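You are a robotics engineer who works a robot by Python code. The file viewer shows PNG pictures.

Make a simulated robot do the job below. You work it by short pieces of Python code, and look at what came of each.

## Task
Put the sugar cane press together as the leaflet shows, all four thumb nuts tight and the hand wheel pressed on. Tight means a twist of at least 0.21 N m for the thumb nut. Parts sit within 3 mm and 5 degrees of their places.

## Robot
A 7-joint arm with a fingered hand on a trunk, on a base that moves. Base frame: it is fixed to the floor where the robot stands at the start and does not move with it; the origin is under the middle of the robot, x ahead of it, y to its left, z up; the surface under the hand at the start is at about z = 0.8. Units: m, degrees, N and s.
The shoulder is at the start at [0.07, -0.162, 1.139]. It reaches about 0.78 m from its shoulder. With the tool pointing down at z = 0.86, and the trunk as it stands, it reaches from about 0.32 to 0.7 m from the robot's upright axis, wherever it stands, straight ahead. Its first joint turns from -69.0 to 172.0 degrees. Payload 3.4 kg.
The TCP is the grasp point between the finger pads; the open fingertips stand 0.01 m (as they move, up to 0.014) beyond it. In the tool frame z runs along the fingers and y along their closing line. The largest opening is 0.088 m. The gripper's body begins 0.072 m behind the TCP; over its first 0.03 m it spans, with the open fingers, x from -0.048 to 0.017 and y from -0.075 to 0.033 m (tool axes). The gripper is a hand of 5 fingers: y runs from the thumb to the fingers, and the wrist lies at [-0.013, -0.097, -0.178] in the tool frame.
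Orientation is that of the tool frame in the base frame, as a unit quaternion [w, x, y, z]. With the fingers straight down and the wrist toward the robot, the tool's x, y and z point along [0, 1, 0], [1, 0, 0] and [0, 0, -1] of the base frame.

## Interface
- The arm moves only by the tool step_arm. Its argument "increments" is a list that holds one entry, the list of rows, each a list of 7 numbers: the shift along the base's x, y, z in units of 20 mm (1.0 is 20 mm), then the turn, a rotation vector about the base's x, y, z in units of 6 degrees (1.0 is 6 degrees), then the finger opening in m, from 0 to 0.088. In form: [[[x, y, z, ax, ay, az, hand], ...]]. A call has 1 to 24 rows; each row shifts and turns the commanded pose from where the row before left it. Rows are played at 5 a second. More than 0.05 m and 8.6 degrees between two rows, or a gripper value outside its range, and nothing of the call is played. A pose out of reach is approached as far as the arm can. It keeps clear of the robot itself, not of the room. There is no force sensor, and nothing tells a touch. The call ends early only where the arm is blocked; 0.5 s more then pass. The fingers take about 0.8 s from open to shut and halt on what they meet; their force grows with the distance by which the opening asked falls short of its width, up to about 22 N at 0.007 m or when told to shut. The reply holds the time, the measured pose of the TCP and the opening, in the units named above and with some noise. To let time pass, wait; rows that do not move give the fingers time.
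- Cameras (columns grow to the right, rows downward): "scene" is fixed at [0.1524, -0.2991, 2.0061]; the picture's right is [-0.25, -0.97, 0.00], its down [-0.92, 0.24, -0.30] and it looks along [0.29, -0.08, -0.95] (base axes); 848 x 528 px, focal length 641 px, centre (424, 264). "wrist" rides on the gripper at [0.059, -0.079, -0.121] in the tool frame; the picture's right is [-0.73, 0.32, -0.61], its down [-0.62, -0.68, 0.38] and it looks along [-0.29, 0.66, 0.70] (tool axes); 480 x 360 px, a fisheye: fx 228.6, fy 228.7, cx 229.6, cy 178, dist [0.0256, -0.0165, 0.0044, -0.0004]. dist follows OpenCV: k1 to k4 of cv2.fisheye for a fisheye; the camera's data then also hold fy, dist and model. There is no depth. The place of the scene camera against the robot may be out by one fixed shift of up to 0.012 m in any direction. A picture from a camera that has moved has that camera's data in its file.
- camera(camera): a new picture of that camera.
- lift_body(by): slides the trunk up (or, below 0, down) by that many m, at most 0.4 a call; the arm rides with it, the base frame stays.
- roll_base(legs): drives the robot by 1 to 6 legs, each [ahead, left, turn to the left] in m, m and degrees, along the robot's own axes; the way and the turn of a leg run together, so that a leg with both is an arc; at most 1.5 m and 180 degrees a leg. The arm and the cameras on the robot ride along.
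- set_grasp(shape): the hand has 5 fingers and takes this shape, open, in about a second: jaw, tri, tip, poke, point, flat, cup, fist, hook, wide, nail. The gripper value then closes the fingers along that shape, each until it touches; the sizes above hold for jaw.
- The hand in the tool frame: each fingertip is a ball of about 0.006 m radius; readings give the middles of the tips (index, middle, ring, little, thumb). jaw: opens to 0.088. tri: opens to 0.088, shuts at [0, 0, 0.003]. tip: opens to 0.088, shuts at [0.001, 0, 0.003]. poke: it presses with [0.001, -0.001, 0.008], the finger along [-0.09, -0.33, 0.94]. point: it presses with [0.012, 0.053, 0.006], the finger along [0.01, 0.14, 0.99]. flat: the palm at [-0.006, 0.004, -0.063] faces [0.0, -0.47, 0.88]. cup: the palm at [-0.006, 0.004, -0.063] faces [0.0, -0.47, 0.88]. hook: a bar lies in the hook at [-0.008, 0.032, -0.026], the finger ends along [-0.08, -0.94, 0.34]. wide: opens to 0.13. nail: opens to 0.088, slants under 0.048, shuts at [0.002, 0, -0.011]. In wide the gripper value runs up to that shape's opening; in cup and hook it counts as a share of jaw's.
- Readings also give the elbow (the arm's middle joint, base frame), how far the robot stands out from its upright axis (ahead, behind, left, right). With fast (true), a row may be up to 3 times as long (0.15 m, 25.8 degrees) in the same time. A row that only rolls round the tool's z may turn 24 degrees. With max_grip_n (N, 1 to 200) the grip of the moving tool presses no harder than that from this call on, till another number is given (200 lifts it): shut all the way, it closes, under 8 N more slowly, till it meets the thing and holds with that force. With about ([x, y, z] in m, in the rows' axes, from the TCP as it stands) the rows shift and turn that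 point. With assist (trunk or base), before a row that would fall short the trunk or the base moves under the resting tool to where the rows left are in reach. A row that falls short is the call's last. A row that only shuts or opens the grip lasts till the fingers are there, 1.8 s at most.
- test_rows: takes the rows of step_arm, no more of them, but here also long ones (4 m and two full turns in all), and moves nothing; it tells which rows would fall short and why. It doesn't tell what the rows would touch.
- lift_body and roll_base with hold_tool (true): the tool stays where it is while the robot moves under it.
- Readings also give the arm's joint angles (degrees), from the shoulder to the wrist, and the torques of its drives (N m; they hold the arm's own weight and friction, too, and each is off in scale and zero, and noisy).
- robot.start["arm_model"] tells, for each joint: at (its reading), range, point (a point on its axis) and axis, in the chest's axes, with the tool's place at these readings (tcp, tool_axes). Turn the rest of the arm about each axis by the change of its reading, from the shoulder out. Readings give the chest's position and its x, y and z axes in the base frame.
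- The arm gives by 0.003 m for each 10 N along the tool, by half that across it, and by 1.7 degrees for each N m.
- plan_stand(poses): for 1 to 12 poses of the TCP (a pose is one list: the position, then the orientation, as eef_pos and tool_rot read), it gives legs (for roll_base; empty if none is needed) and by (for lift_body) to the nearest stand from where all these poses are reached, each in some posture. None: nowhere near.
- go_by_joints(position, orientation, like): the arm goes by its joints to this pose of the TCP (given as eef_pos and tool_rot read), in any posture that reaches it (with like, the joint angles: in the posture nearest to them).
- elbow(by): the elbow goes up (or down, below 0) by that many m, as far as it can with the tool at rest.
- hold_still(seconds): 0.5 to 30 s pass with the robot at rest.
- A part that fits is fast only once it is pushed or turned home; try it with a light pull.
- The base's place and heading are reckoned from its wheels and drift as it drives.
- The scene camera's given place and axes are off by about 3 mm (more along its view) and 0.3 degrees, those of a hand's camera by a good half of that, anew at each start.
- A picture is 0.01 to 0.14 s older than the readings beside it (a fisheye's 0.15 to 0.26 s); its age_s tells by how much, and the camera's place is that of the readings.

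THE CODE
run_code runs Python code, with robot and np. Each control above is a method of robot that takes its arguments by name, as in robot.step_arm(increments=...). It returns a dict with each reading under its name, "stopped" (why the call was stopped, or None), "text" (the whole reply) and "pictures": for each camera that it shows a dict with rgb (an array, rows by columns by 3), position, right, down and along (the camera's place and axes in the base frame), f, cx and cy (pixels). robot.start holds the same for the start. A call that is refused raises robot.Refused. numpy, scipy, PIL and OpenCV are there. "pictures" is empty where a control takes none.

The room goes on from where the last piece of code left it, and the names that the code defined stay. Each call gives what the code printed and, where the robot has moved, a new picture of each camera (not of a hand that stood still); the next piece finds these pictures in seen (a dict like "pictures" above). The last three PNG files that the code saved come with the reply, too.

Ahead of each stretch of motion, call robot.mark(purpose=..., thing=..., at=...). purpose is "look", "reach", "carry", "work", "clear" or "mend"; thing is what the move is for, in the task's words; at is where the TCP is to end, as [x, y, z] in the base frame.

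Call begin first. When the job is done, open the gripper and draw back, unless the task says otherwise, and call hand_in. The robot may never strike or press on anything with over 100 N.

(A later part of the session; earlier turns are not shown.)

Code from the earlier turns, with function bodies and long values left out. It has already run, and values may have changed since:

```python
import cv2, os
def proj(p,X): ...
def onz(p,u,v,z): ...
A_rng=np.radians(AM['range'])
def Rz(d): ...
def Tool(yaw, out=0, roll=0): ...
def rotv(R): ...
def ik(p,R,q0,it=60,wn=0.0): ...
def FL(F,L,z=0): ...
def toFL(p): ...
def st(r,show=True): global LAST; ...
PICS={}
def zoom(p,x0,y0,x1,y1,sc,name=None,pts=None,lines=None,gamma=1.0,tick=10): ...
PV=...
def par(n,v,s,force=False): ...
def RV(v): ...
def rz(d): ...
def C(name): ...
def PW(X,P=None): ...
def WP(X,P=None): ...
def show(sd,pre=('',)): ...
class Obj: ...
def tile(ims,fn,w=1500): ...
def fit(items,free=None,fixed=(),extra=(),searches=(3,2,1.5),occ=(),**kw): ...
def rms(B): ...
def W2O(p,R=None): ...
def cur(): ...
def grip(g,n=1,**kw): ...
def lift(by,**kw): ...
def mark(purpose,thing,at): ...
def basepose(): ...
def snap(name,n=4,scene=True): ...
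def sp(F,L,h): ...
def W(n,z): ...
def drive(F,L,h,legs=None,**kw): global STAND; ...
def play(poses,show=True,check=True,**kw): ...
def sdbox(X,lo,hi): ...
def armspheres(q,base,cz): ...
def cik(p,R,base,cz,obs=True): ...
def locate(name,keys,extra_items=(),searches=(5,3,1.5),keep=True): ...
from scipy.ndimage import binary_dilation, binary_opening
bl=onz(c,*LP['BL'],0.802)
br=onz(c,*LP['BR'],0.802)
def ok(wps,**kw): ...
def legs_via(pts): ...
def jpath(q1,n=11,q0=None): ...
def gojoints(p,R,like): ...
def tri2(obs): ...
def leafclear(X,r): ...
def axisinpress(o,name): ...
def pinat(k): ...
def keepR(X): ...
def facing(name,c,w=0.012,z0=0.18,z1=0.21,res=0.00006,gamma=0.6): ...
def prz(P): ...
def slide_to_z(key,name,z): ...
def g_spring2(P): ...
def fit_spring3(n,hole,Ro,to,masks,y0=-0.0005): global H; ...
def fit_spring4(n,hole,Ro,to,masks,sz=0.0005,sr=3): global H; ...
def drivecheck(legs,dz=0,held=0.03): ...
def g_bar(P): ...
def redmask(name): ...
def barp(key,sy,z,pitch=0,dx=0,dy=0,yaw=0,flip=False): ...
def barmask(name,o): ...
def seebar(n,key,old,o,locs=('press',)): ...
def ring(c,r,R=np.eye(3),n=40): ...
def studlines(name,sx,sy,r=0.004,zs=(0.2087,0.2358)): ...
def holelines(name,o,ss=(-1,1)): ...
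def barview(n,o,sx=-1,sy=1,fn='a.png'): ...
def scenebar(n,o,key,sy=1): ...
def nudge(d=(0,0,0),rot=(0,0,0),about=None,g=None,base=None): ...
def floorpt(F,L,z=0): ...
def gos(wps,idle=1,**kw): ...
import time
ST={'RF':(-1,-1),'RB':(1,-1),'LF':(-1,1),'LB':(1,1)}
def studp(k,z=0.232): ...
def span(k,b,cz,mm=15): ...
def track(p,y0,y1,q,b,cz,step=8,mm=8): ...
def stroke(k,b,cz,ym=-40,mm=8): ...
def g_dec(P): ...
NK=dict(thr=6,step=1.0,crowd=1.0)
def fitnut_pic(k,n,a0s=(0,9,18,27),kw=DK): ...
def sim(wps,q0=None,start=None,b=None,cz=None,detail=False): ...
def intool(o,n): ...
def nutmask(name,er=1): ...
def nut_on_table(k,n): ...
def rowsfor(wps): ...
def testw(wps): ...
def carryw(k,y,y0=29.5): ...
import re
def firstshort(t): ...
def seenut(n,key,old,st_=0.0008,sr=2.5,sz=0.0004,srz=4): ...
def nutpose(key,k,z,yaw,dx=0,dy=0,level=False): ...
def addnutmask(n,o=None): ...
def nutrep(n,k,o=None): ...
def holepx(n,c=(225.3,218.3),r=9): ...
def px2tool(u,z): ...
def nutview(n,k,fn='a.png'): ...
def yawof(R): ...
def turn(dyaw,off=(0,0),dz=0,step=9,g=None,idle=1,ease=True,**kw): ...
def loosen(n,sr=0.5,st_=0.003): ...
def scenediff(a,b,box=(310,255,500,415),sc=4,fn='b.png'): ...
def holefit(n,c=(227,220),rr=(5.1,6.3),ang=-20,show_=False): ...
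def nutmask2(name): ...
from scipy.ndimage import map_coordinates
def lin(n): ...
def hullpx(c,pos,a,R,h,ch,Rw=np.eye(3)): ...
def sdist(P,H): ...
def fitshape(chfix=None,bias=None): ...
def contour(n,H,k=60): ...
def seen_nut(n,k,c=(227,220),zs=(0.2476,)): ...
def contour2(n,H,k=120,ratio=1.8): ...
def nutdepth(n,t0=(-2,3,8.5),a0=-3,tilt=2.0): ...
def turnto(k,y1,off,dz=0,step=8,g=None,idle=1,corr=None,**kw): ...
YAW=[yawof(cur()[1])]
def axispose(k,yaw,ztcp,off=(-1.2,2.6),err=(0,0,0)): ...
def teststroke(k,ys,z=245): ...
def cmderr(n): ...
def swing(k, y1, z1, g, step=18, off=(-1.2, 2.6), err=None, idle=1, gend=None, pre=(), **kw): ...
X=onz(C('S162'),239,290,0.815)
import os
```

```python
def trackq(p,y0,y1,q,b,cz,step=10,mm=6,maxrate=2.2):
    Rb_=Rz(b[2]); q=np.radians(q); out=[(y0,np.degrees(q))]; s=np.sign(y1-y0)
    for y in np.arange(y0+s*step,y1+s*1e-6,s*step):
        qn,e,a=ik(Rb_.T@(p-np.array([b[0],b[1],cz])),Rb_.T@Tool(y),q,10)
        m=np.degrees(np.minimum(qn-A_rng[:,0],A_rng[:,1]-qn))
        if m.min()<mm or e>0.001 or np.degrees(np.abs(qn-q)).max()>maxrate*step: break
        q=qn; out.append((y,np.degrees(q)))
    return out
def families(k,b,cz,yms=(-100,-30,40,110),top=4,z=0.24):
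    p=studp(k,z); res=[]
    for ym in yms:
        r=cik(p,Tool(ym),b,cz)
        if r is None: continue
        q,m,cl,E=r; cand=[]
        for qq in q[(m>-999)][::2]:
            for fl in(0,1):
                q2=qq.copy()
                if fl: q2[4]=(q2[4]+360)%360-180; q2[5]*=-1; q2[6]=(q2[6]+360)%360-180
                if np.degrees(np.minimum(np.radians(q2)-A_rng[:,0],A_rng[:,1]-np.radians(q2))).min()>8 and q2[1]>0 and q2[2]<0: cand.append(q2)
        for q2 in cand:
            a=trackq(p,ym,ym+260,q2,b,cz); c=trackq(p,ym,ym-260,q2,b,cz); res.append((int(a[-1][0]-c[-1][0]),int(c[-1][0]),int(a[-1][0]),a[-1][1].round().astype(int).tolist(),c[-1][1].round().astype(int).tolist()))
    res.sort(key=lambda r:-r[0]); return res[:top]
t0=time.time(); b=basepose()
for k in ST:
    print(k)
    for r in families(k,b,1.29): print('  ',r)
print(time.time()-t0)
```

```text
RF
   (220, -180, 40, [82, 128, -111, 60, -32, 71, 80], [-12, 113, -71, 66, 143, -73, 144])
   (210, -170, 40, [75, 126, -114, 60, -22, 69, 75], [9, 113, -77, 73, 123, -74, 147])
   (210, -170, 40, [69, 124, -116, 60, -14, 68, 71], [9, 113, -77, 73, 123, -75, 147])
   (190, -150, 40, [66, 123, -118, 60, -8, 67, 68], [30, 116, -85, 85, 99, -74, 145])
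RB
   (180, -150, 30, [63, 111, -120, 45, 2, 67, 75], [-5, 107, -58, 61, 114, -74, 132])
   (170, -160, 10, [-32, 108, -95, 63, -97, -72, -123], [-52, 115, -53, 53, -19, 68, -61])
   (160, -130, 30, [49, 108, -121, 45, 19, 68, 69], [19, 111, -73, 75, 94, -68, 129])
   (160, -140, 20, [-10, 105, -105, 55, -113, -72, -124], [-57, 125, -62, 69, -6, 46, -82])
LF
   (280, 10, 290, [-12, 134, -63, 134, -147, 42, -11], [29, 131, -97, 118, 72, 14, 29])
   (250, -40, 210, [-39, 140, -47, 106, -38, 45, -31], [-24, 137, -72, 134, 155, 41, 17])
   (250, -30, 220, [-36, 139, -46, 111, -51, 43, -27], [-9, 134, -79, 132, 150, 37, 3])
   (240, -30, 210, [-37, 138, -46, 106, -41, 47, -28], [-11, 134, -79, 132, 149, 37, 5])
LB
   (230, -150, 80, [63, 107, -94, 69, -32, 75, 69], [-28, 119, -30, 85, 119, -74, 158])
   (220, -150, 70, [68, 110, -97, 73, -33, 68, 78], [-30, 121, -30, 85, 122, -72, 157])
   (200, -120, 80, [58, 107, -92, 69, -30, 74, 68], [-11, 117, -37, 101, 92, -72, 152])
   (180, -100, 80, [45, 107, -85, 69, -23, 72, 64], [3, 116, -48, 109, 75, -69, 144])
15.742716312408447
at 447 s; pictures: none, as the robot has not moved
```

```python
X,e=tri2([('S162',(238.3,293.5)),('W162',(3.0,178.0))]); print('hole',X.round(4),toFL(X).round(4),e)
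for nm,u in(('cradle edge',(245,299.8)),('cradle corner',(269,302.5)),('wall tl',(252.5,299.5))): print(nm,toFL(onz(C('S162'),*u,0.81)).round(4))
print('top',toFL(onz(C('S162'),238.3,287.3,0.8315)).round(4))
pn=np.r_[FL(0.555,0.157)[:2],0.811]
for yp in(-20,160,70):
    p,R=cur(); y0=-50
    w1=[(p+[0,0,0.04],Tool(y0)),((p+pn)/2+[0,0,0.13],Tool((y0+yp)/2)),(pn+[0,0,0.1],Tool(yp)),(pn,Tool(yp))]
    q1,i1=sim(w1); print(yp,q1.round(),i1,firstshort(testw(w1)))
    w2=[(pn+[0,0,0.12],Tool(yp)),(PW([0,0.2,0.29]),Tool((yp+180)/2)),(studp('LF',0.28),Tool(175)),(studp('LF',0.245),Tool(180))]
    q2,i2=sim(w2,q1); tr=trackq(studp('LF',0.245),180,-100,q2,b,1.29); print('   ',q2.round(),i2,tr[-1][0],tr[-1][1].round())
```

```text
hole [ 0.5616 -0.0261  0.7779] [0.5361 0.1694 0.7779] [[-0.4, 0.1], [0.4, -0.0]]
cradle edge [0.5177 0.1433 0.81  ]
cradle corner [0.517  0.0966 0.81  ]
wall tl [0.5197 0.1291 0.81  ]
top [0.5358 0.1537 0.8315]
-20 [-66. 147. -11. 100. 164.  46.  12.] {'m': 0, 'c': 106, 'e': 212, 'l': -9} would fall short: row 1, 2, 3, 4 (row 1: joint 2, 5 at its end (1 is at the shoulder); short by 0.009 m and 0.0 degrees; another posture of the arm reaches the last pose; with assist the robot looks for a place from which the rows
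    [-42. 137. -51.  94. -12.  60. -30.] {'m': 0, 'c': 94, 'e': 14, 'l': 1} 130.0 [-38. 128. -59.  83.  13.  75.  -7.]
160 [-66. 138.   1.  47.   7.  74.  -1.] {'m': 0, 'c': 79, 'e': 288, 'l': 73} would fall short: row 1, 3, 4 (row 1: joint 2, 5 at its end (1 is at the shoulder); short by 0.009 m and 0.0 degrees; no clear posture reaches the last pose from here; it does with the base 0.071 m ahead and -0.071 to the left; it
    [-24. 126. -46.  94. -37.  68. -10.] {'m': 0, 'c': 94, 'e': 152, 'l': 92} 10.0 [ 19. 132. -94. 119.  79.  21.  25.]
70 [-66. 124.   2.  70.  57.  44.  29.] {'m': 0, 'c': 91, 'e': 235, 'l': 14} would fall short: row 1, 3, 4 (row 1: joint 2, 5 at its end (1 is at the shoulder); short by 0.009 m and 0.0 degrees; another posture of the arm reaches the last pose; with assist the robot looks for a place from which the rows ar
    [-35. 133. -48.  94. -23.  62. -21.] {'m': 0, 'c': 94, 'e': 18, 'l': 28} -30.0 [-12. 135. -79. 132. 148.  37.   7.]
at 447 s; pictures: scene, wrist
```

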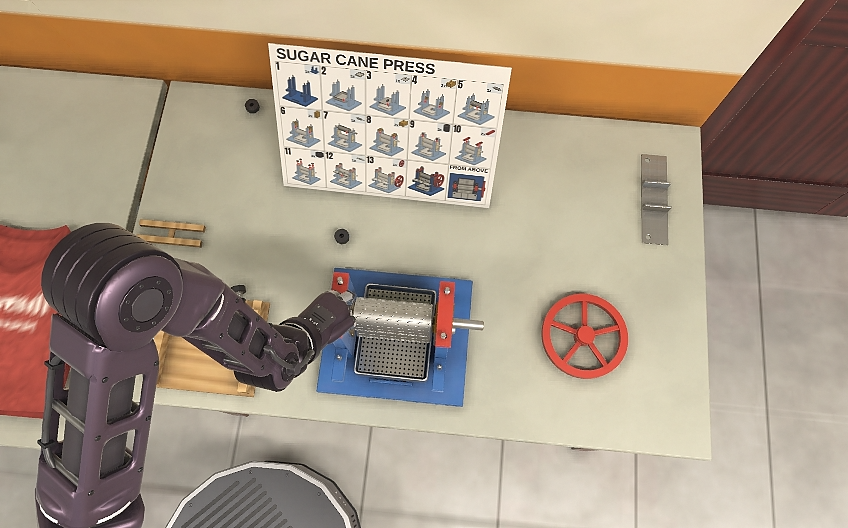

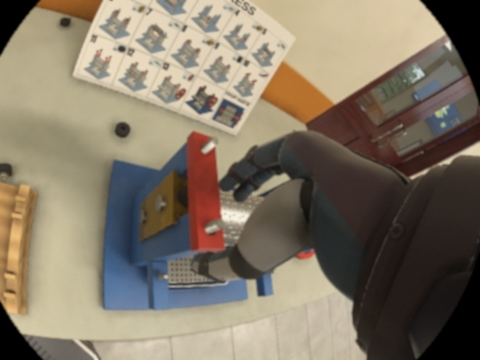

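```python
am=robot.start['arm_model']
for j in am['joints'] if isinstance(am,dict) and 'joints' in am else am.items(): print(j)
X,r,pts=armspheres(np.radians(LAST['joint angles']),b,1.2887); print(np.round(pts,3))
```

```text
('at', [117.84, 57.08, -93.79, 109.08, 81.43, -80.86, 52.82])
('range', [[-66.0, 170.0], [-23.0, 147.0], [-147.0, 147.0], [2.0, 144.0], [-164.0, 164.0], [-81.0, 81.0], [-172.0, 172.0]])
('point', [[0.0693, -0.0929, 0.0002], [0.0693, -0.1595, 0.0004], [0.1138, -0.2372, 0.0241], [0.2397, -0.4031, 0.0888], [0.3076, -0.3549, 0.1181], [0.4091, -0.2151, 0.159], [0.4423, -0.2153, 0.1151]])
('axis', [[0.0, -1.0, 0.0019], [0.4676, -0.0017, -0.884], [0.4805, -0.8389, 0.2558], [-0.4175, 0.0377, 0.9079], [0.5719, 0.7874, 0.2303], [0.636, -0.6029, 0.4817], [0.6024, -0.0022, -0.7982]])
('slides', [False, False, False, False, False, False, False])
('tcp', [0.5061, -0.203, -0.0188])
('tool_axes', [[-0.0001, 1.0, -0.0028], [1.0, 0.0001, 0.0007], [0.0007, -0.0028, -1.0]])
[[ 0.123  0.117  1.289]
 [ 0.152  0.057  1.289]
 [ 0.212  0.023  1.351]
 [ 0.362 -0.073  1.476]
 [ 0.362 -0.108  1.395]
 [ 0.319 -0.138  1.226]
 [ 0.34  -0.164  1.182]]
at 447 s; pictures: none, as the robot has not moved
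```

```python
def fam1(k,b,cz,yms=(-20,70),z=0.24,mm=8):
    p=studp(k,z); res=[(0,)]
    for ym in yms:
        r=cik(p,Tool(ym),b,cz,obs=False)
        if r is None: continue
        q,m,cl,E=r; cand=[]
        for qq,e in zip(q,E):
            for fl in(0,1):
                q2=qq.copy()
                if fl: q2[4]=(q2[4]+360)%360-180; q2[5]*=-1; q2[6]=(q2[6]+360)%360-180
                mg=np.degrees(np.minimum(np.radians(q2)-A_rng[:,0],A_rng[:,1]-np.radians(q2))).min()
                if mg>10 and q2[1]>0 and q2[2]<0: cand.append((e[2],q2))
        cand.sort(key=lambda c:-c[0])
        for _,q2 in cand[:6]:
            a=trackq(p,ym,ym+300,q2,b,cz,step=15,mm=mm); c=trackq(p,ym,ym-300,q2,b,cz,step=15,mm=mm); res.append((int(a[-1][0]-c[-1][0]),int(c[-1][0]),int(a[-1][0]),a[-1][1].round().astype(int).tolist(),c[-1][1].round().astype(int).tolist()))
    return max(res,key=lambda r:r[0])
t0=time.time(); R2=[]
for F,L,h in[(0.06,0.05,-20),(0.06,0.15,-20),(0.05,0.1,0),(0.05,0.2,0),(0.05,0.1,25),(0.05,0.0,25),(0.0,0.1,0),(-0.039,0.164,26),(0.05,0.2,25)]:
    for cz in(1.36,1.44):
        bb=sp(F,L,h); rr=[fam1(k,bb,cz) for k in ST]; R2.append(((F,L,h,cz),rr)); print((F,L,h,cz),[r[:3] for r in rr])
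    if time.time()-t0>100: break
print(time.time()-t0)
```

```text
(0.06, 0.05, -20, 1.36) [(75, -35, 40), (105, -35, 70), (105, 10, 115), (60, 55, 115)]
(0.06, 0.05, -20, 1.44) [(90, 40, 130), (60, -65, -5), (75, 70, 145), (60, -20, 40)]
(0.06, 0.15, -20, 1.36) [(135, -95, 40), (45, -50, -5), (75, 40, 115), (60, 40, 100)]
(0.06, 0.15, -20, 1.44) [(75, 10, 85), (60, -80, -20), (75, 70, 145), (120, -35, 85)]
(0.05, 0.1, 0, 1.36) [(210, 10, 220), (150, -65, 85), (105, 25, 130), (105, -35, 70)]
(0.05, 0.1, 0, 1.44) [(150, -20, 130), (165, -80, 85), (105, 55, 160), (75, 55, 130)]
(0.05, 0.2, 0, 1.36) [(120, -50, 70), (90, -65, 25), (165, 25, 190), (180, -95, 85)]
(0.05, 0.2, 0, 1.44) [(90, -35, 55), (15, -35, -20), (180, -50, 130), (75, -50, 25)]
(0.05, 0.1, 25, 1.36) [(300, -35, 265), (150, -80, 70), (210, 25, 235), (240, 40, 280)]
(0.05, 0.1, 25, 1.44) [(315, -50, 265), (105, -35, 70), (195, -20, 175), (135, -5, 130)]
(0.05, 0.0, 25, 1.36) [(255, -5, 250), (300, -20, 280), (60, 55, 115), (105, 10, 115)]
(0.05, 0.0, 25, 1.44) [(300, -35, 265), (165, -20, 145), (75, 10, 85), (75, 55, 130)]
(0.0, 0.1, 0, 1.36) [(150, -65, 85), (120, -65, 55), (120, -20, 100), (75, -35, 40)]
(0.0, 0.1, 0, 1.44) [(90, -5, 85), (60, -65, -5), (75, 55, 130), (60, -50, 10)]
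(-0.039, 0.164, 26, 1.36) [(75, -50, 25), (105, -80, 25), (300, -20, 280), (165, -95, 70)]
(-0.039, 0.164, 26, 1.44) [(105, -80, 25), (60, -50, 10), (150, -20, 130), (105, -20, 85)]
(0.05, 0.2, 25, 1.36) [(105, -125, -20), (75, -80, -5), (285, -35, 250), (315, -35, 280)]
(0.05, 0.2, 25, 1.44) [(0,), (90, -80, 10), (300, -35, 265), (315, -35, 280)]
47.5601441860199
at 447 s; pictures: none, as the robot has not moved
```

```python
def posts(p,R,b,cz,mm=10,sgn=None):
    r=cik(p,R,b,cz); out=[]
    if r is None: return out
    q,m,cl,E=r
    for qq,c_,e in zip(q,cl,E):
        for fl in(0,1):
            q2=qq.copy()
            if fl: q2[4]=(q2[4]+360)%360-180; q2[5]*=-1; q2[6]=(q2[6]+360)%360-180
            mg=np.degrees(np.minimum(np.radians(q2)-A_rng[:,0],A_rng[:,1]-np.radians(q2))).min()
            if mg>mm and q2[1]>0 and q2[2]<0 and (sgn is None or q2[5]*sgn>0): out.append((q2.round().astype(int).tolist(),int(mg),int(c_),e.round(2).tolist()))
    return out
bL=sp(0.05,0.2,25)
for cz in(1.36,):
  for nm,pp in(('fallen',pn),('nD',W('nD',0.011)),('nA',W('nA',0.011))):
    for y in(-20,70,115,160,205,250):
        o=posts(pp,Tool(y),bL,cz,sgn=1); print(nm,cz,y,len(o),max(o,key=lambda r:r[1]) if o else '')
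print(fam1('LF',bL,1.36),fam1('LB',bL,1.36))
```

```text
fallen 1.36 -20 0 
fallen 1.36 70 12 ([26, 64, -86, 61, -4, 28, 54], 52, 58, [0.42, -0.16, 1.22])
fallen 1.36 115 9 ([47, 48, -126, 34, 0, 62, 29], 19, 88, [0.47, -0.08, 1.2])
fallen 1.36 160 0 
fallen 1.36 205 2 ([56, 37, -132, 39, -56, 68, -5], 12, 88, [0.5, -0.01, 1.2])
fallen 1.36 250 2 ([61, 42, -132, 66, -98, 62, -6], 15, 88, [0.51, -0.03, 1.22])
nD 1.36 -20 1 ([-14, 1, -23, 95, 139, 71, -103], 10, 88, [0.2, 0.04, 1.05])
nD 1.36 70 6 ([-11, 24, -21, 96, -143, 44, 148], 21, 88, [0.27, -0.06, 1.07])
nD 1.36 115 12 ([35, 44, -87, 83, -85, 30, 107], 50, 88, [0.45, -0.06, 1.16])
nD 1.36 160 7 ([56, 30, -116, 68, -58, 48, 61], 31, 88, [0.51, 0.03, 1.19])
nD 1.36 205 3 ([61, 15, -128, 61, -63, 64, 36], 17, 88, [0.5, 0.11, 1.2])
nD 1.36 250 0 
nA 1.36 -20 10 ([31, 65, -112, 49, 130, 16, 13], 33, -4, [0.42, -0.16, 1.22])
nA 1.36 70 0 
nA 1.36 115 0 
nA 1.36 160 0 
nA 1.36 205 0 
nA 1.36 250 0 
(285, -35, 250, [-30, 122, -54, 134, -131, 46, 19], [25, 120, -115, 135, 152, 50, -19]) (315, -35, 280, [-33, 124, -55, 127, -155, 43, 11], [-6, 118, -85, 125, 155, 44, -3])
at 447 s; pictures: none, as the robot has not moved
```

```python
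Xc=np.r_[FL(0.50,0.125)[:2],0.83]; c_=[]
for n in PICS:
    if n[0]!='W' or int(re.sub(r'\D','',n) or 0)<76: continue
    c=C(n); d=Xc-c['position']; dist=np.linalg.norm(d)
    if d@c['along']/dist<0.5: continue
    u=proj(c,Xc)
    if not(30<u[0]<450 and 30<u[1]<330): continue
    if 'mask' in PICS[n] and PICS[n]['mask'][int(u[1])-8:int(u[1])+8,int(u[0])-8:int(u[0])+8].any(): continue
    c_.append((round(dist,2),n,u.round()))
c_.sort(key=lambda r:r[0]); print([(a,b) for a,b,_ in c_[:30]])
def flz(F,L,z): return np.r_[FL(F,L)[:2],0.8017+z]
def boxl(n,F0,F1,L0,L1,z0,z1):
    ls=[]
    for z in(z0,z1): ls.append(proj(C(n),np.array([flz(F,L,z) for F,L in((F0,L0),(F1,L0),(F1,L1),(F0,L1),(F0,L0))])))
    return ls
ims=[]
for n in('W96','W155','W152','W95'):
    u=proj(C(n),Xc); ims.append(zoom(PICS[n],u[0]-60,u[1]-60,u[0]+60,u[1]+60,6,lines=boxl(n,0.34,0.517,0.112,0.129,0.0,0.03)))
tile(ims,'c.png',1500)
```

```text
[(np.float64(0.34), 'W82'), (np.float64(0.39), 'W159'), (np.float64(0.4), 'W156'), (np.float64(0.4), 'W157'), (np.float64(0.4), 'W158'), (np.float64(0.41), 'W155'), (np.float64(0.42), 'W133'), (np.float64(0.45), 'W152'), (np.float64(0.45), 'W153'), (np.float64(0.45), 'W154'), (np.float64(0.49), 'W134'), (np.float64(0.54), 'W93'), (np.float64(0.54), 'W94'), (np.float64(0.54), 'W95'), (np.float64(0.54), 'W113'), (np.float64(0.54), 'W114'), (np.float64(0.54), 'W115'), (np.float64(0.55), 'W92'), (np.float64(0.55), 'W112'), (np.float64(0.55), 'W145'), (np.float64(0.56), 'W91'), (np.float64(0.56), 'W142'), (np.float64(0.56), 'W143'), (np.float64(0.56), 'W144'), (np.float64(0.57), 'W141'), (np.float64(0.59), 'W124'), (np.float64(0.6), 'W146')]
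at 447 s; pictures: c.png
```

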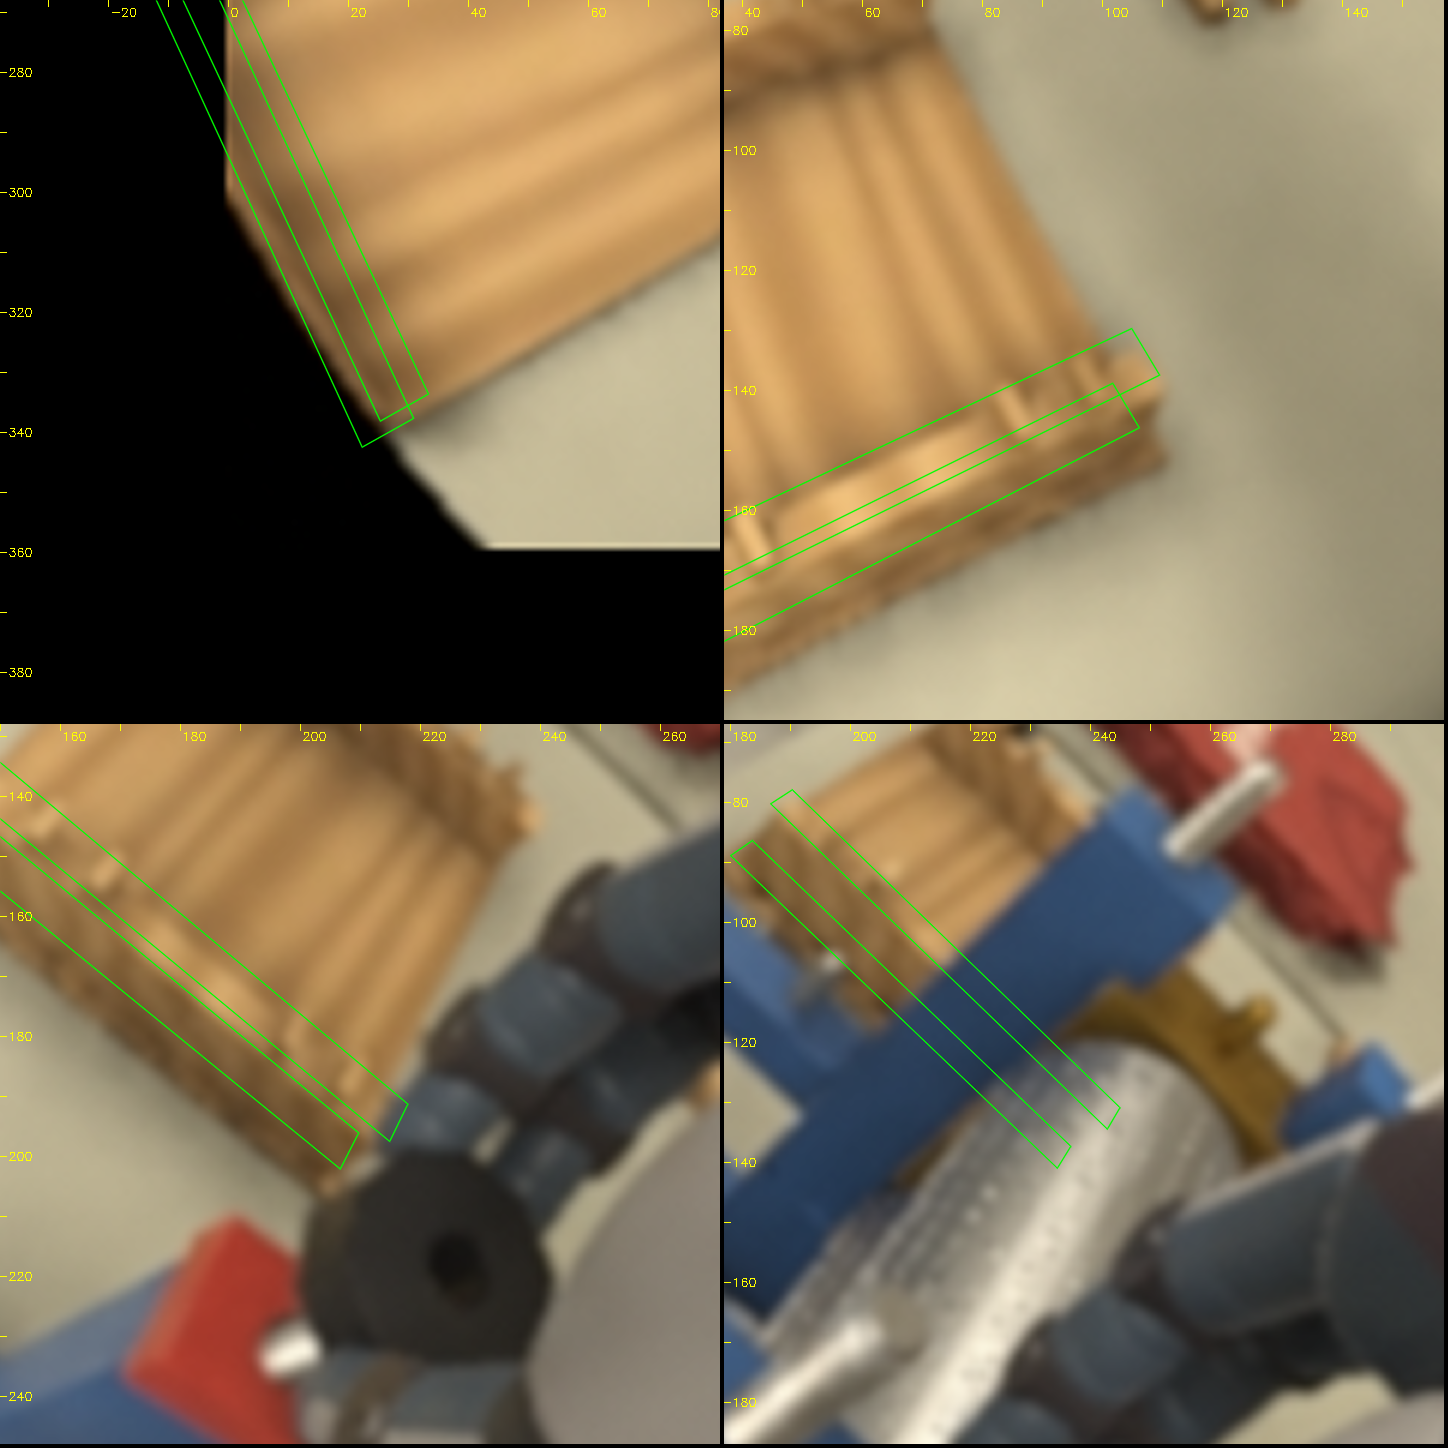

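```python
mark('mend','thumb nut',flz(0.53,0.185,0.09))
lift(0.07)
lg,Fm=legs_via([(0.05,0.2,25)]); drivecheck(lg)
Hf=flz(0.53,0.185,0.10)
for o in posts(Hf,Tool(70),bL,1.36,sgn=1): print(o)
```

```text
t 448.1 stop None pos [0.3887, -0.2177, 1.1163] q [0.003, 0.943, 0.332, -0.001] w 0.051 
  j [-33.2, 142.4, -66.5, 137.3, 164.0, 42.3, 26.2] tau [4.9, 8.29, -1.45, -0.77, -0.04, 0.3, 0.06] elb [0.3647, -0.0831, 1.5452] base [0.0253, 0.1709, 24.5] cz 1.36
  cmd-meas mm [0.2 3.  0.1]
legs [[0.087, -0.041, -0.72]] max F 0.05
  press [51, 53, 55, 58, 56, 55, 56, 57] leaflet [72, 70, 68, 67, 68, 70, 73, 76] end [ 0.525 -0.031  1.118]
([71, 77, -134, 93, 17, 13, 43], 12, 114, [0.44, -0.18, 1.31])
([49, 79, -106, 93, -14, 13, 70], 40, 110, [0.42, -0.19, 1.3])
([20, 79, -72, 93, -41, 16, 92], 51, 104, [0.41, -0.2, 1.28])
([-2, 76, -44, 93, -58, 21, 105], 51, 98, [0.39, -0.21, 1.27])
([-13, 72, -27, 93, -69, 26, 112], 51, 91, [0.37, -0.21, 1.25])
([-19, 67, -16, 93, -77, 32, 115], 46, 84, [0.35, -0.21, 1.23])
([-22, 62, -8, 93, -84, 38, 117], 42, 76, [0.33, -0.2, 1.21])
([-22, 57, -1, 93, -89, 45, 118], 36, 65, [0.32, -0.19, 1.19])
at 448 s; pictures: scene, wrist
```

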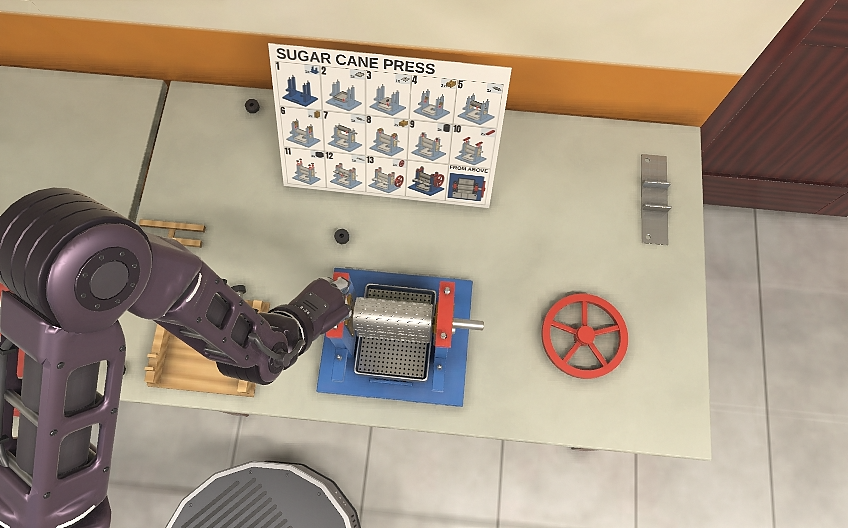

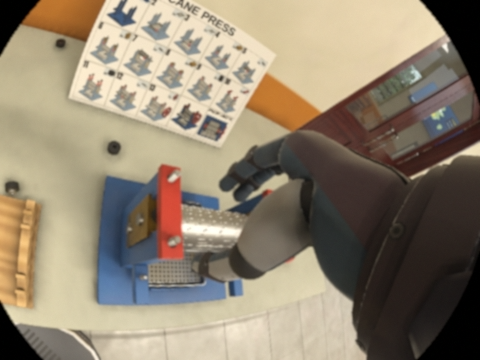

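```python
drive(0,0,0,legs=lg)
snap('163'); loosen('163',0.1,0.0015); locate('W163',['press'],searches=(10,6,3,1.5))
b=basepose(); print(b,toFL(np.r_[b[:2],0]))
p,R=cur()
w1=[(p+(Hf-p)*[0.15,0.15,0],Tool(-15),0.05),(p+(Hf-p)*[0.55,0.55,0.08],Tool(35),0.05),(p+(Hf-p)*[0.9,0.9,0.5],Tool(65),0.05),(Hf,Tool(70),0.05)]
print(ok(w1)); q1,i1=sim(w1,detail=True); print(i1)
```

```text
t 449.7 stop None pos [0.4825, -0.2259, 1.1153] q [-0.001, 0.946, 0.325, -0.004] w 0.051 
  j [-33.0, 142.5, -66.7, 137.1, 163.7, 41.6, 26.3] tau [4.52, 8.43, -1.04, -0.59, 0.13, 0.44, -0.01] elb [0.4565, -0.0889, 1.5443] base [0.1234, 0.1692, 23.4] cz 1.359
resync mm [ 3.8  4.  -1.2] deg [-0.12  0.39  0.35]
base F,L [0.052 0.201 0.   ] 24.6
W163tx=-0.2(1.5)  W163ty=0.0(1.5)  W163tz=-0.5(0.6)  st16a=1.23(0.15)  st16x=-8.4(1.8)  st16y=1.9(1.7)
  rot [-0.05  0.02 -0.05] W163:337/0.48
(np.float64(0.11503407068452216), np.float64(0.17110152566297882), np.float64(24.627091677632883)) [0.0489 0.2003 0.    ]
(False, 'would fall short: row 18, 19, 20 (row 18: joint 1 at its end (1 is at the shoulder); short by 0.009 m and 0.0 degrees; another posture of the arm reaches the last pose; with assist the robot looks for')
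    [-31 141 -68 137 157  44  24] 6 165
    [-30 140 -70 137 151  45  21] 7 165
    [-28 140 -71 136 144  46  19] 7 165
    [-27 139 -72 135 138  46  17] 8 164
    [-26 138 -73 133 131  46  16] 9 164
    [-26 137 -72 133 126  47  13] 10 162
    [-26 137 -71 132 121  47  12] 10 162
    [-26 137 -70 131 116  46  10] 10 161
    [-26 136 -68 129 111  46   9] 11 162
    [-27 136 -66 128 105  45   8] 11 163
    [-28 136 -64 127 100  44   8] 11 165
    [-29 136 -61 125  94  44   8] 11 167
    [-32 133 -56 123  92  42   5] 14 160
    [-35 131 -50 120  90  39   3] 16 156
    [-40 128 -43 117  87  37   2] 19 155
    [-45 127 -36 114  83  35   2] 20 155
    [-51 126 -29 111  78  34   3] 15 156
    [-57 123 -23 108  78  32   2] 9 145
    [-64 122 -16 104  77  31   1] 2 135
    [-66 118  -8 101  73  27   2] 0 147
    [-66 116  -1  99  71  26   3] 0 170
    [-66 118   0  97  73  28   0] 0 186
{'m': 0, 'c': 135, 'e': 130, 'l': 42}
at 450 s; pictures: scene, wrist
```

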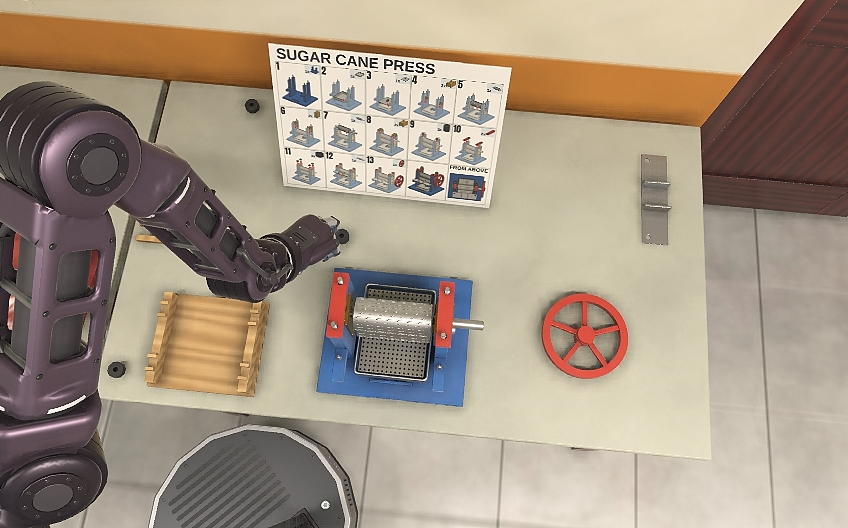

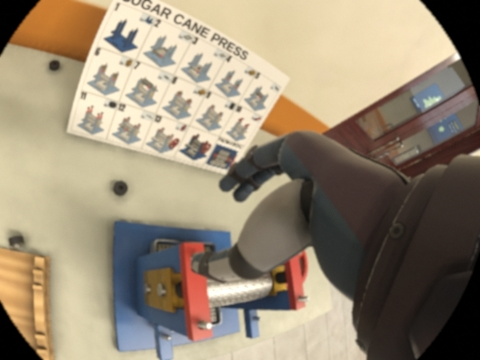

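```python
Hf=flz(0.53,0.185,0.13)
o=posts(Hf,Tool(70),b,1.359,sgn=1)
for x in o: print(x)
qt=min(o,key=lambda r:abs(r[0][0]-30))[0]; jpath(qt)
q2,i2=sim([(flz(0.555,0.157,0.01),Tool(70))],qt); print(q2.round(),i2)
for k,yy in(('LF',250),('LB',270)):
    w2=[(flz(0.555,0.157,0.12),Tool(75)),(flz(0.53,0.12,0.26),Tool(110)),(flz(0.5,0.03,0.31),Tool(170)),(studp(k,0.29),Tool(yy-20)),(studp(k,0.245),Tool(yy))]
    q3,i3=sim(w2,q2); tr=trackq(studp(k,0.245),yy,-100,q3,b,1.359); print(k,q3.round(),i3,tr[-1][0],tr[-1][1].round())
```

```text
([64, 83, -118, 98, -28, 14, 85], 28, 125, [0.42, -0.2, 1.32])
([15, 83, -63, 98, -51, 18, 104], 45, 121, [0.4, -0.21, 1.3])
([-12, 79, -31, 98, -65, 23, 113], 45, 114, [0.38, -0.21, 1.28])
([-22, 74, -15, 98, -74, 29, 119], 44, 108, [0.36, -0.22, 1.26])
([-25, 69, -7, 98, -81, 36, 121], 40, 100, [0.34, -0.22, 1.24])
([-26, 63, 0, 98, -87, 42, 122], 39, 91, [0.33, -0.21, 1.22])
   [ 0.522 -0.034  1.118] clear 166 tcp 35
   [0.527 0.015 1.096] clear 149 tcp 48
   [0.519 0.06  1.083] clear 138 tcp 82
   [0.503 0.095 1.074] clear 130 tcp 113
   [0.483 0.119 1.065] clear 124 tcp 136
   [0.465 0.132 1.051] clear 119 tcp 145
   [0.455 0.139 1.031] clear 111 tcp 146
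   [0.455 0.144 1.006] clear 104 tcp 144
   [0.468 0.151 0.978] clear 103 tcp 126
   [0.494 0.165 0.952] clear 112 tcp 100
   [0.53  0.188 0.933] clear 122 tcp 81
[  8.  61. -53.  61. -38.  32.  74.] {'m': 49, 'c': 45, 'e': 0, 'l': -40}
LF [  -1.  116.  -69.  134. -126.   60.    4.] {'m': 0, 'c': 52, 'e': 3, 'l': -35} 10.0 [  60.  137. -125.  121.   55.    6.   22.]
LB [  -3.  116.  -65.  125. -133.   55.  -13.] {'m': 0, 'c': 52, 'e': 3, 'l': -35} 190.0 [  2. 106. -56.  95. -69.  75.  -0.]
at 450 s; pictures: none, as the robot has not moved
```

```python
for F,L,z in((0.5,0.1,0.2),(0.6,0.1,0.2),(0.7,0.0,0.1),(0.5,0.1,0.05),(0.5,0.1,0.4),(0.8,0.0,0.2)): print(F,L,z,round(leafclear(flz(F,L,z)[None],np.array([0.0]))*1e3))
X,r,pts=armspheres(np.radians(q2),b,1.359); print(np.array([toFL(x) for x in X]).round(3),r)
```

```text
0.5 0.1 0.2 -1
0.6 0.1 0.2 55
0.7 0.0 0.1 38
0.5 0.1 0.05 119
0.5 0.1 0.4 181
0.8 0.0 0.2 178
[[ 0.211  0.136  1.359]
 [ 0.241  0.114  1.336]
 [ 0.271  0.092  1.312]
 [ 0.301  0.07   1.288]
 [ 0.331  0.048  1.264]
 [ 0.361  0.026  1.24 ]
 [ 0.391  0.003  1.217]
 [ 0.422 -0.019  1.193]
 [ 0.422 -0.019  1.193]
 [ 0.43  -0.017  1.183]
 [ 0.438 -0.016  1.173]
 [ 0.446 -0.015  1.164]
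 [ 0.454 -0.014  1.154]
 [ 0.462 -0.013  1.145]
 [ 0.47  -0.011  1.135]
 [ 0.478 -0.01   1.125]
 [ 0.478 -0.01   1.125]
 [ 0.491 -0.     1.106]
 [ 0.503  0.01   1.086]
 [ 0.516  0.02   1.067]
 [ 0.529  0.03   1.048]
 [ 0.542  0.04   1.028]
 [ 0.555  0.05   1.009]
 [ 0.568  0.06   0.99 ]
 [ 0.568  0.06   0.99 ]
 [ 0.568  0.067  0.98 ]
 [ 0.568  0.074  0.971]
 [ 0.568  0.081  0.962]
 [ 0.568  0.088  0.952]
 [ 0.568  0.095  0.943]
 [ 0.568  0.102  0.934]
 [ 0.568  0.109  0.925]
 [ 0.496  0.078  0.937]] [0.055  0.055  0.055  0.055  0.055  0.055  0.055  0.055  0.055  0.0536 0.0521 0.0507 0.0493 0.0479 0.0464 0.045  0.045  0.0443 0.0436 0.0429 0.0421 0.0414
 0.0407 0.04   0.04   0.0391 0.0383 0.0374 0.0366 0.0357 0.0349 0.034  0.02  ]
at 450 s; pictures: none, as the robot has not moved
```

```python
print(toFL(bl).round(3),toFL(br).round(3))
tl,e=tri2([('S163',(268.5,43)),('W163',(115,-5))]) if False else (np.r_[FL(0.917,toFL(bl)[1])[:2],1.06],0)
LEAF=(bl.copy(),br.copy(),tl.copy()); print(proj(C('S163'),np.array(LEAF)).round())
def leafclear(X,r):
    bl,br,tl=LEAF; e1=(br-bl)/np.linalg.norm(br-bl); e2=(tl-bl)-((tl-bl)@e1)*e1; h=np.linalg.norm(e2); e2/=h; n=np.cross(e1,e2); Y=(X-bl)@np.c_[e1,e2,n]
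    return float((sdbox(Y,np.array([0,0,-0.003]),np.array([np.linalg.norm(br-bl),h,0.003]))-r).min())
for qt in([30,84,-80,98,-45,16,99],[64,83,-118,98,-28,14,85]):
  q1,_=sim([(Hf,Tool(70))],qt)
  q2,i2=sim([(flz(0.555,0.157,0.01),Tool(70))],q1); print(q2.round(),i2)
  for k,yy in(('LF',250),('LB',270)):
   for ymid in((75,110,170),(70,75,120),(70,70,70)):
    w2=[(flz(0.555,0.157,0.12),Tool(ymid[0])),(flz(0.53,0.12,0.26),Tool(ymid[1])),(flz(0.5,0.0,0.29),Tool(ymid[2])),(studp(k,0.28),Tool((ymid[2]+yy)/2)),(studp(k,0.27),Tool(yy-20)),(studp(k,0.245),Tool(yy))]
    q3,i3=sim(w2,q2); tr=trackq(studp(k,0.245),yy,-100,q3,b,1.359,mm=4); print(' ',k,ymid,q3.round(),i3,tr[-1][0],tr[-1][1].round())
```

```text
[0.765 0.111 0.802] [ 0.757 -0.311  0.802]
[[283. 185.]
 [489. 208.]
 [267.  43.]]
[ 15.  63. -67.  61. -24.  30.  66.] {'m': 51, 'c': 50, 'e': 0, 'l': 195}
  LF (75, 110, 170) [   4.  115.  -73.  134. -126.   63.    2.] {'m': 0, 'c': 57, 'e': 9, 'l': 205} 10.0 [  62.  138. -125.  121.   47.    5.   29.]
  LF (70, 75, 120) [  19.  114.  -82.  134. -126.   68.   -2.] {'m': 4, 'c': 57, 'e': 0, 'l': 206} 10.0 [  63.  139. -125.  121.   28.    4.   48.]
  LF (70, 70, 70) [  25.  114.  -86.  134. -126.   71.   -4.] {'m': 4, 'c': 57, 'e': 0, 'l': 206} 0.0 [  69.  143. -126.  125.   23.   -6.   58.]
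  LB (75, 110, 170) [   2.  115.  -68.  125. -133.   57.  -15.] {'m': 0, 'c': 57, 'e': 9, 'l': 205} 190.0 [  7. 106. -59.  95. -71.  76.   1.]
  LB (70, 75, 120) [   5.  115.  -70.  125. -133.   59.  -17.] {'m': 0, 'c': 57, 'e': 5, 'l': 206} 200.0 [ 11. 106. -61.  99. -78.  77.  -2.]
  LB (70, 70, 70) [   6.  115.  -71.  125. -133.   59.  -17.] {'m': 0, 'c': 57, 'e': 6, 'l': 206} 210.0 [ 11. 107. -61. 103. -85.  76.  -5.]
[ 31.  64. -95.  61.   4.  28.  49.] {'m': 35, 'c': 62, 'e': 0, 'l': 195}
  LF (75, 110, 170) [   7.  115.  -75.  134. -126.   64.    1.] {'m': 0, 'c': 68, 'e': 27, 'l': 205} 10.0 [  62.  138. -125.  121.   43.    5.   33.]
  LF (70, 75, 120) [  29.  114.  -89.  134. -126.   72.   -5.] {'m': 0, 'c': 68, 'e': 6, 'l': 206} 0.0 [  68.  142. -126.  125.   18.   -6.   64.]
  LF (70, 70, 70) [  33.  114.  -92.  134. -126.   74.   -6.] {'m': 0, 'c': 68, 'e': 2, 'l': 206} 220.0 [  37.  111.  -89.  124. -102.   77.    3.]
  LB (75, 110, 170) [   2.  115.  -68.  125. -133.   57.  -15.] {'m': 0, 'c': 68, 'e': 27, 'l': 205} 190.0 [  7. 105. -59.  95. -71.  77.   1.]
  LB (70, 75, 120) [   6.  115.  -70.  125. -133.   59.  -17.] {'m': 0, 'c': 68, 'e': 11, 'l': 206} 200.0 [ 11. 106. -61.  99. -78.  77.  -2.]
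  LB (70, 70, 70) [   6.  115.  -71.  125. -133.   59.  -17.] {'m': 0, 'c': 68, 'e': 11, 'l': 206} 210.0 [ 11. 107. -61. 103. -85.  76.  -5.]
at 450 s; pictures: none, as the robot has not moved
```

```python
gojoints(Hf,Tool(70),[30,84,-80,98,-45,16,99])
snap('164'); 
c=C('W164'); u=proj(c,flz(0.536,0.155,0.015)); print(u)
tile([zoom(PICS['W164'],u[0]-50,u[1]-50,u[0]+50,u[1]+50,7,gamma=0.7),zoom(PICS['W163'],0,215,50,265,10,gamma=0.7)],'c.png')
```

```text
t 453.9 stop None pos [0.5669, -0.0211, 0.9319] q [0.0, 0.185, 0.983, -0.001] w 0.051 
  j [25.9, 83.4, -75.9, 98.6, -49.1, 15.5, 102.7] tau [4.8, 10.35, 3.99, 0.6, -0.01, -0.19, 0.03] elb [0.4054, -0.2145, 1.3113] base [0.1235, 0.1692, 23.4] cz 1.3624
  err mm [ 1.2 -0.3  0.2] deg [-0.11  0.02 -0.09]
[150.7309 272.0552]
at 454 s; pictures: scene, wrist, c.png
```

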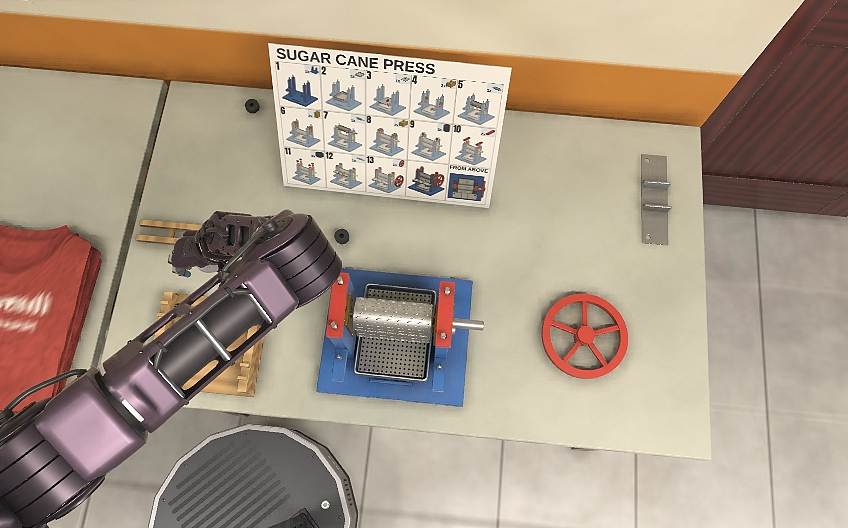

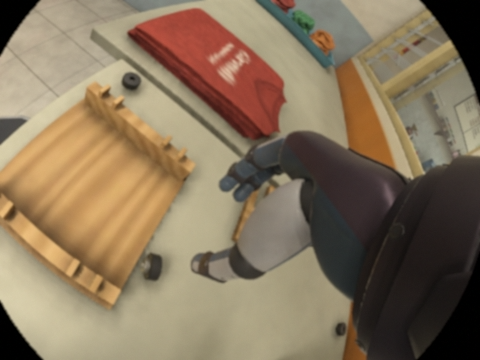

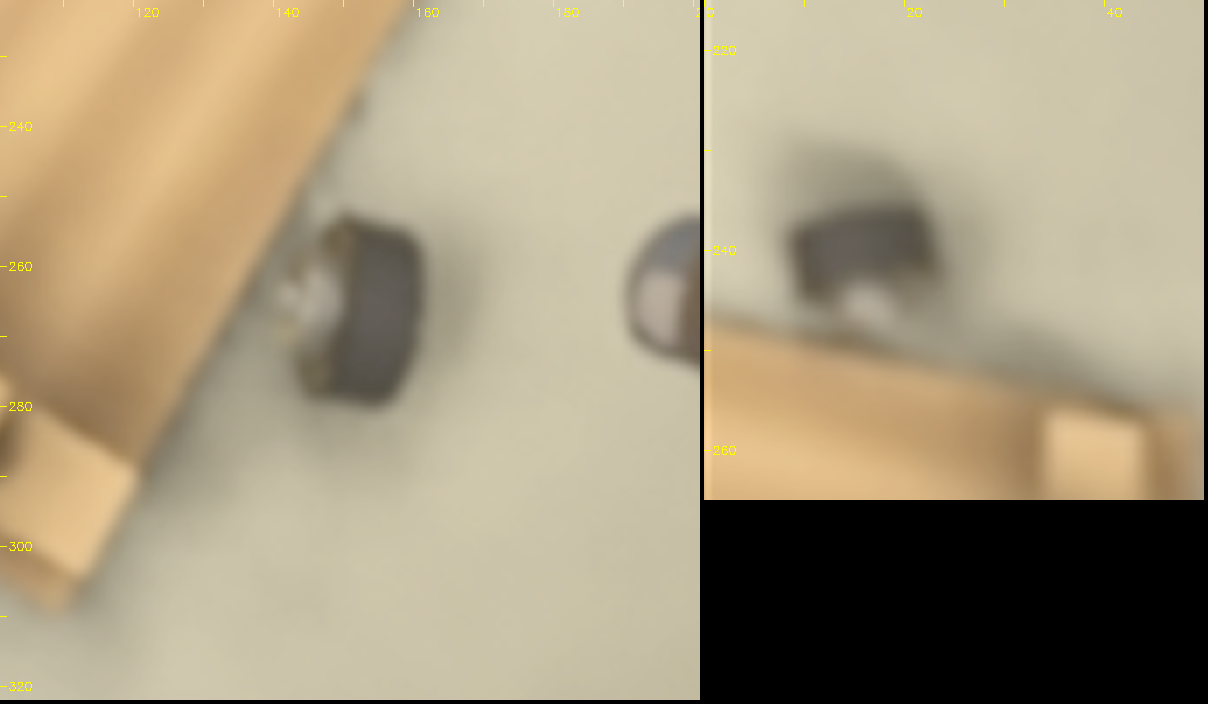

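```python
for n in('W148','W149','W150','W151'): 
    for a in'xyz': PV[n+'t'+a]=0; PV[n+'r'+a]=0
def holeat(n,X,rr):
    u=proj(C(n),X); return holefit(n[1:],tuple(u),rr=rr,ang=0)
def holeany(n,X0):
    c=C(n); best=None; g=cv2.GaussianBlur(PICS[n]['rgb'].astype(np.float32),(0,0),0.5).mean(2)
    E=proj(c,ring(X0,0.0045,n=49)[:-1]); u0=proj(c,X0); E=E-u0
    for dx in np.arange(-7,7.01,0.25):
        for dy in np.arange(-7,7.01,0.25):
            P=u0+[dx,dy]; i=map_coordinates(g,(P+E*0.7).T[::-1],order=1); o=map_coordinates(g,(P+E*1.3).T[::-1],order=1); s=np.mean(np.tanh((o-i)/o*4))-0.01*max(0,o.max()-90)
            if best is None or s>best[0]: best=(s,P)
    return best[1]
for k,ns in(('nD',('W148','W149','W150','W151')),('nD',('W40','W41','W42','W43','W44')),('nC',('W70','W71','W72','W73','W74','W75')),('nB',('W97','W98','W99')),('nB',('W17','W18')),('nC',('W148','W149'))):
    obs=[(n,holeany(n,W(k,0.016))) for n in ns]; X,e=tri2(obs); print(k,ns,X.round(4),'height',round((X[2]-0.8017)*1e3,1),e)
tile([zoom(PICS['W164'],132,245,170,288,16,gamma=0.8),zoom(PICS['S162'],226,278,252,303,26,gamma=0.8),zoom(PICS['W163'],3,230,28,253,24,gamma=0.8)],'c.png',2000)
```

```text
nD ('W148', 'W149', 'W150', 'W151') [0.4652 0.2118 0.8043] height 2.6 [[0.8, 0.3], [-0.5, -0.7], [0.6, 0.7], [-0.8, -0.3]]
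nD ('W40', 'W41', 'W42', 'W43', 'W44') [0.4651 0.2113 0.8117] height 10.0 [[-0.6, 0.3], [0.5, 0.4], [0.3, 0.1], [0.2, -0.1], [-0.2, -0.7]]
nC ('W70', 'W71', 'W72', 'W73', 'W74', 'W75') [0.536  0.1701 0.8131] height 11.4 [[0.5, -0.5], [1.0, -0.4], [-2.0, -0.7], [0.7, -0.2], [-1.3, 1.7], [1.2, 0.0]]
nB ('W97', 'W98', 'W99') [ 0.9532 -0.1341  0.8121] height 10.4 [[0.7, -0.7], [-0.4, 0.2], [-0.3, 0.4]]
nB ('W17', 'W18') [ 0.9496 -0.1323  0.8152] height 13.5 [[0.1, 0.0], [-0.1, -0.0]]
nC ('W148', 'W149') [0.5335 0.1699 0.8156] height 13.9 [[0.2, 0.6], [-0.3, -0.7]]
at 454 s; pictures: c.png
```

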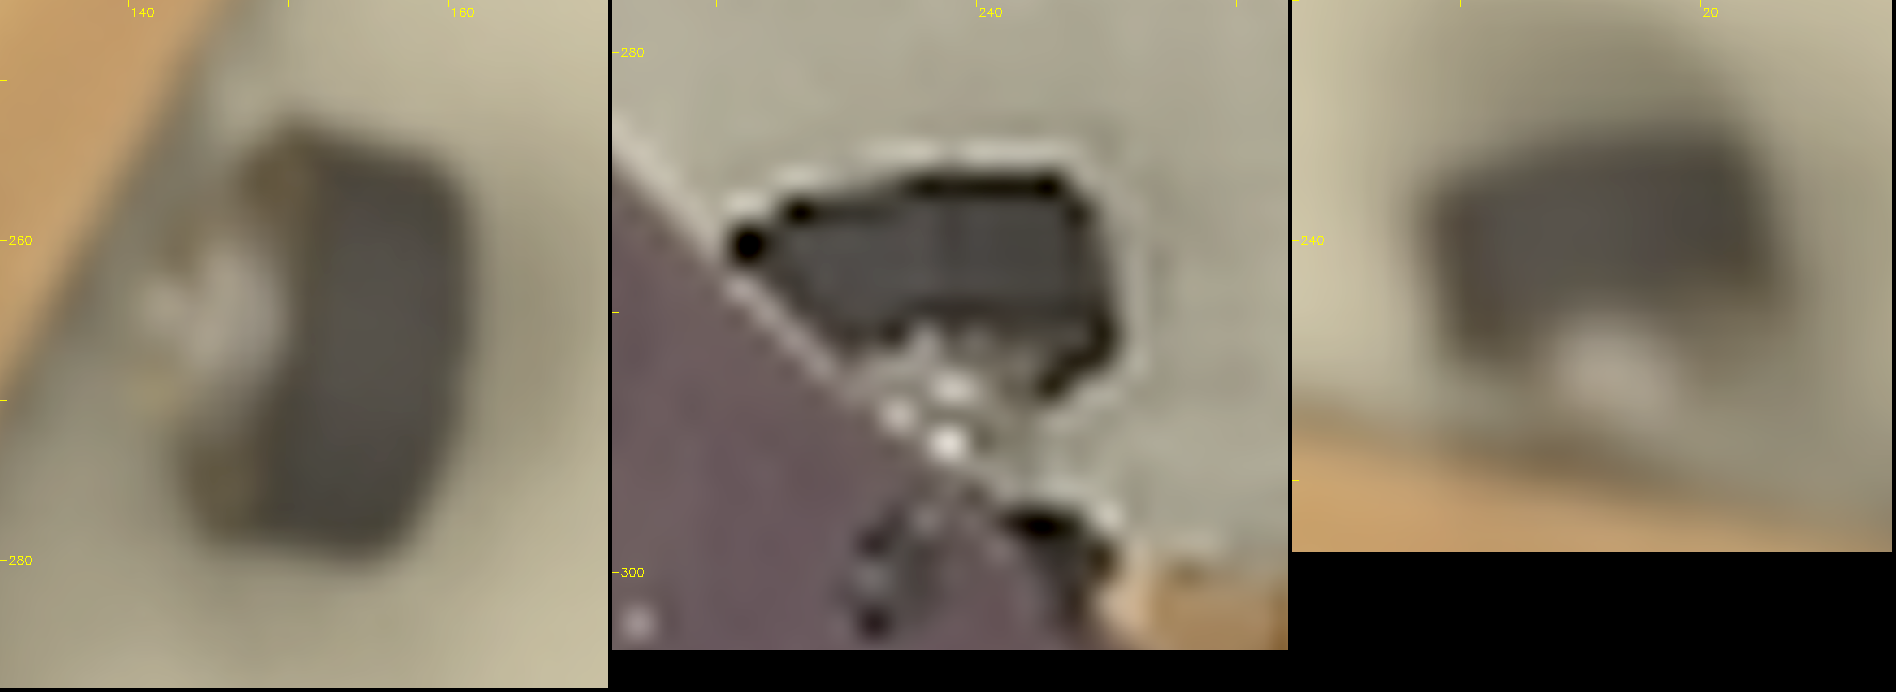

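```python
par('bo_r',0.008,0.002); par('bo_h',0.005,0.002)
PV['de_R']=0.0149; PV['de_h']=0.0118
def rimpose(key):
    def pose(P,name=None):
        a=np.radians(P[key+'_a']); z=np.array([np.cos(a),np.sin(a),0]); x=np.array([0,0,1.]); y=np.cross(z,x); R=np.c_[x,y,z]
        return R,np.array([P[key+'_x'],P[key+'_y'],P['tab']+P['de_R']*0.951])-z*P['de_h']/2
    return pose
X0=flz(0.537,0.155,0); par('fn_x',X0[0],0.01); par('fn_y',X0[1],0.01); par('fn_a',-35,20)
fnut=Obj(g_dec,rimpose('fn'))
m=np.zeros((528,848),np.uint8); cv2.fillPoly(m,[np.array([(215,270),(231,286),(245,301),(215,320)],np.int32)],1); PICS['S162']['mask']=binary_dilation(m>0,iterations=1)
for n in('W164','W163'): 
    u=proj(C(n),flz(0.537,0.155,0.015)); print(n,u)
sd,B=fit([(fnut,'W164',NK)],free=['fn_'],searches=(8,5,3,2,1.5)); show(sd,('fn_',)); rms(B)
def bosslines(n,o,rb=0.008,hb=0.005):
    R,t=o.pose(PV,n); return [(proj(C(n),ring([0,0,z],rb)@R.T+t),(0,255,255)) for z in(0,-hb)]
def ov2(n,o,size=600,rb=0.008,hb=0.005,half=0.03,gamma=0.8):
    R,t=o.pose(PV,n); c=C(n); u=proj(c,t+R@[0,0,0.003]); s=half/np.linalg.norm(t-c['position'])*c['f']; an=np.radians(18+36*np.arange(11))
    ls=[proj(c,np.c_[PV['de_R']*np.cos(an),PV['de_R']*np.sin(an),np.full(11,z)]@R.T+t) for z in(0,PV['de_h'])]+bosslines(n,o,rb,hb)
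    return zoom(PICS[n],u[0]-s,u[1]-s,u[0]+s,u[1]+s,size/2/s,lines=ls,gamma=gamma,tick=0)
print(toFL(np.array([PV['fn_x'],PV['fn_y'],0])))
tile([ov2(n,fnut) for n in('W164','S162','W163')],'c.png',1900)
```

```text
W164 [151.5204 272.5504]
W163 [ 17.9615 238.9399]
fn_a=-63.60(3.57)  fn_x=557.3(0.4)  fn_y=-40.0(0.4)
W164:24/0.44
[0.5368 0.1549 0.    ]
at 454 s; pictures: c.png
```

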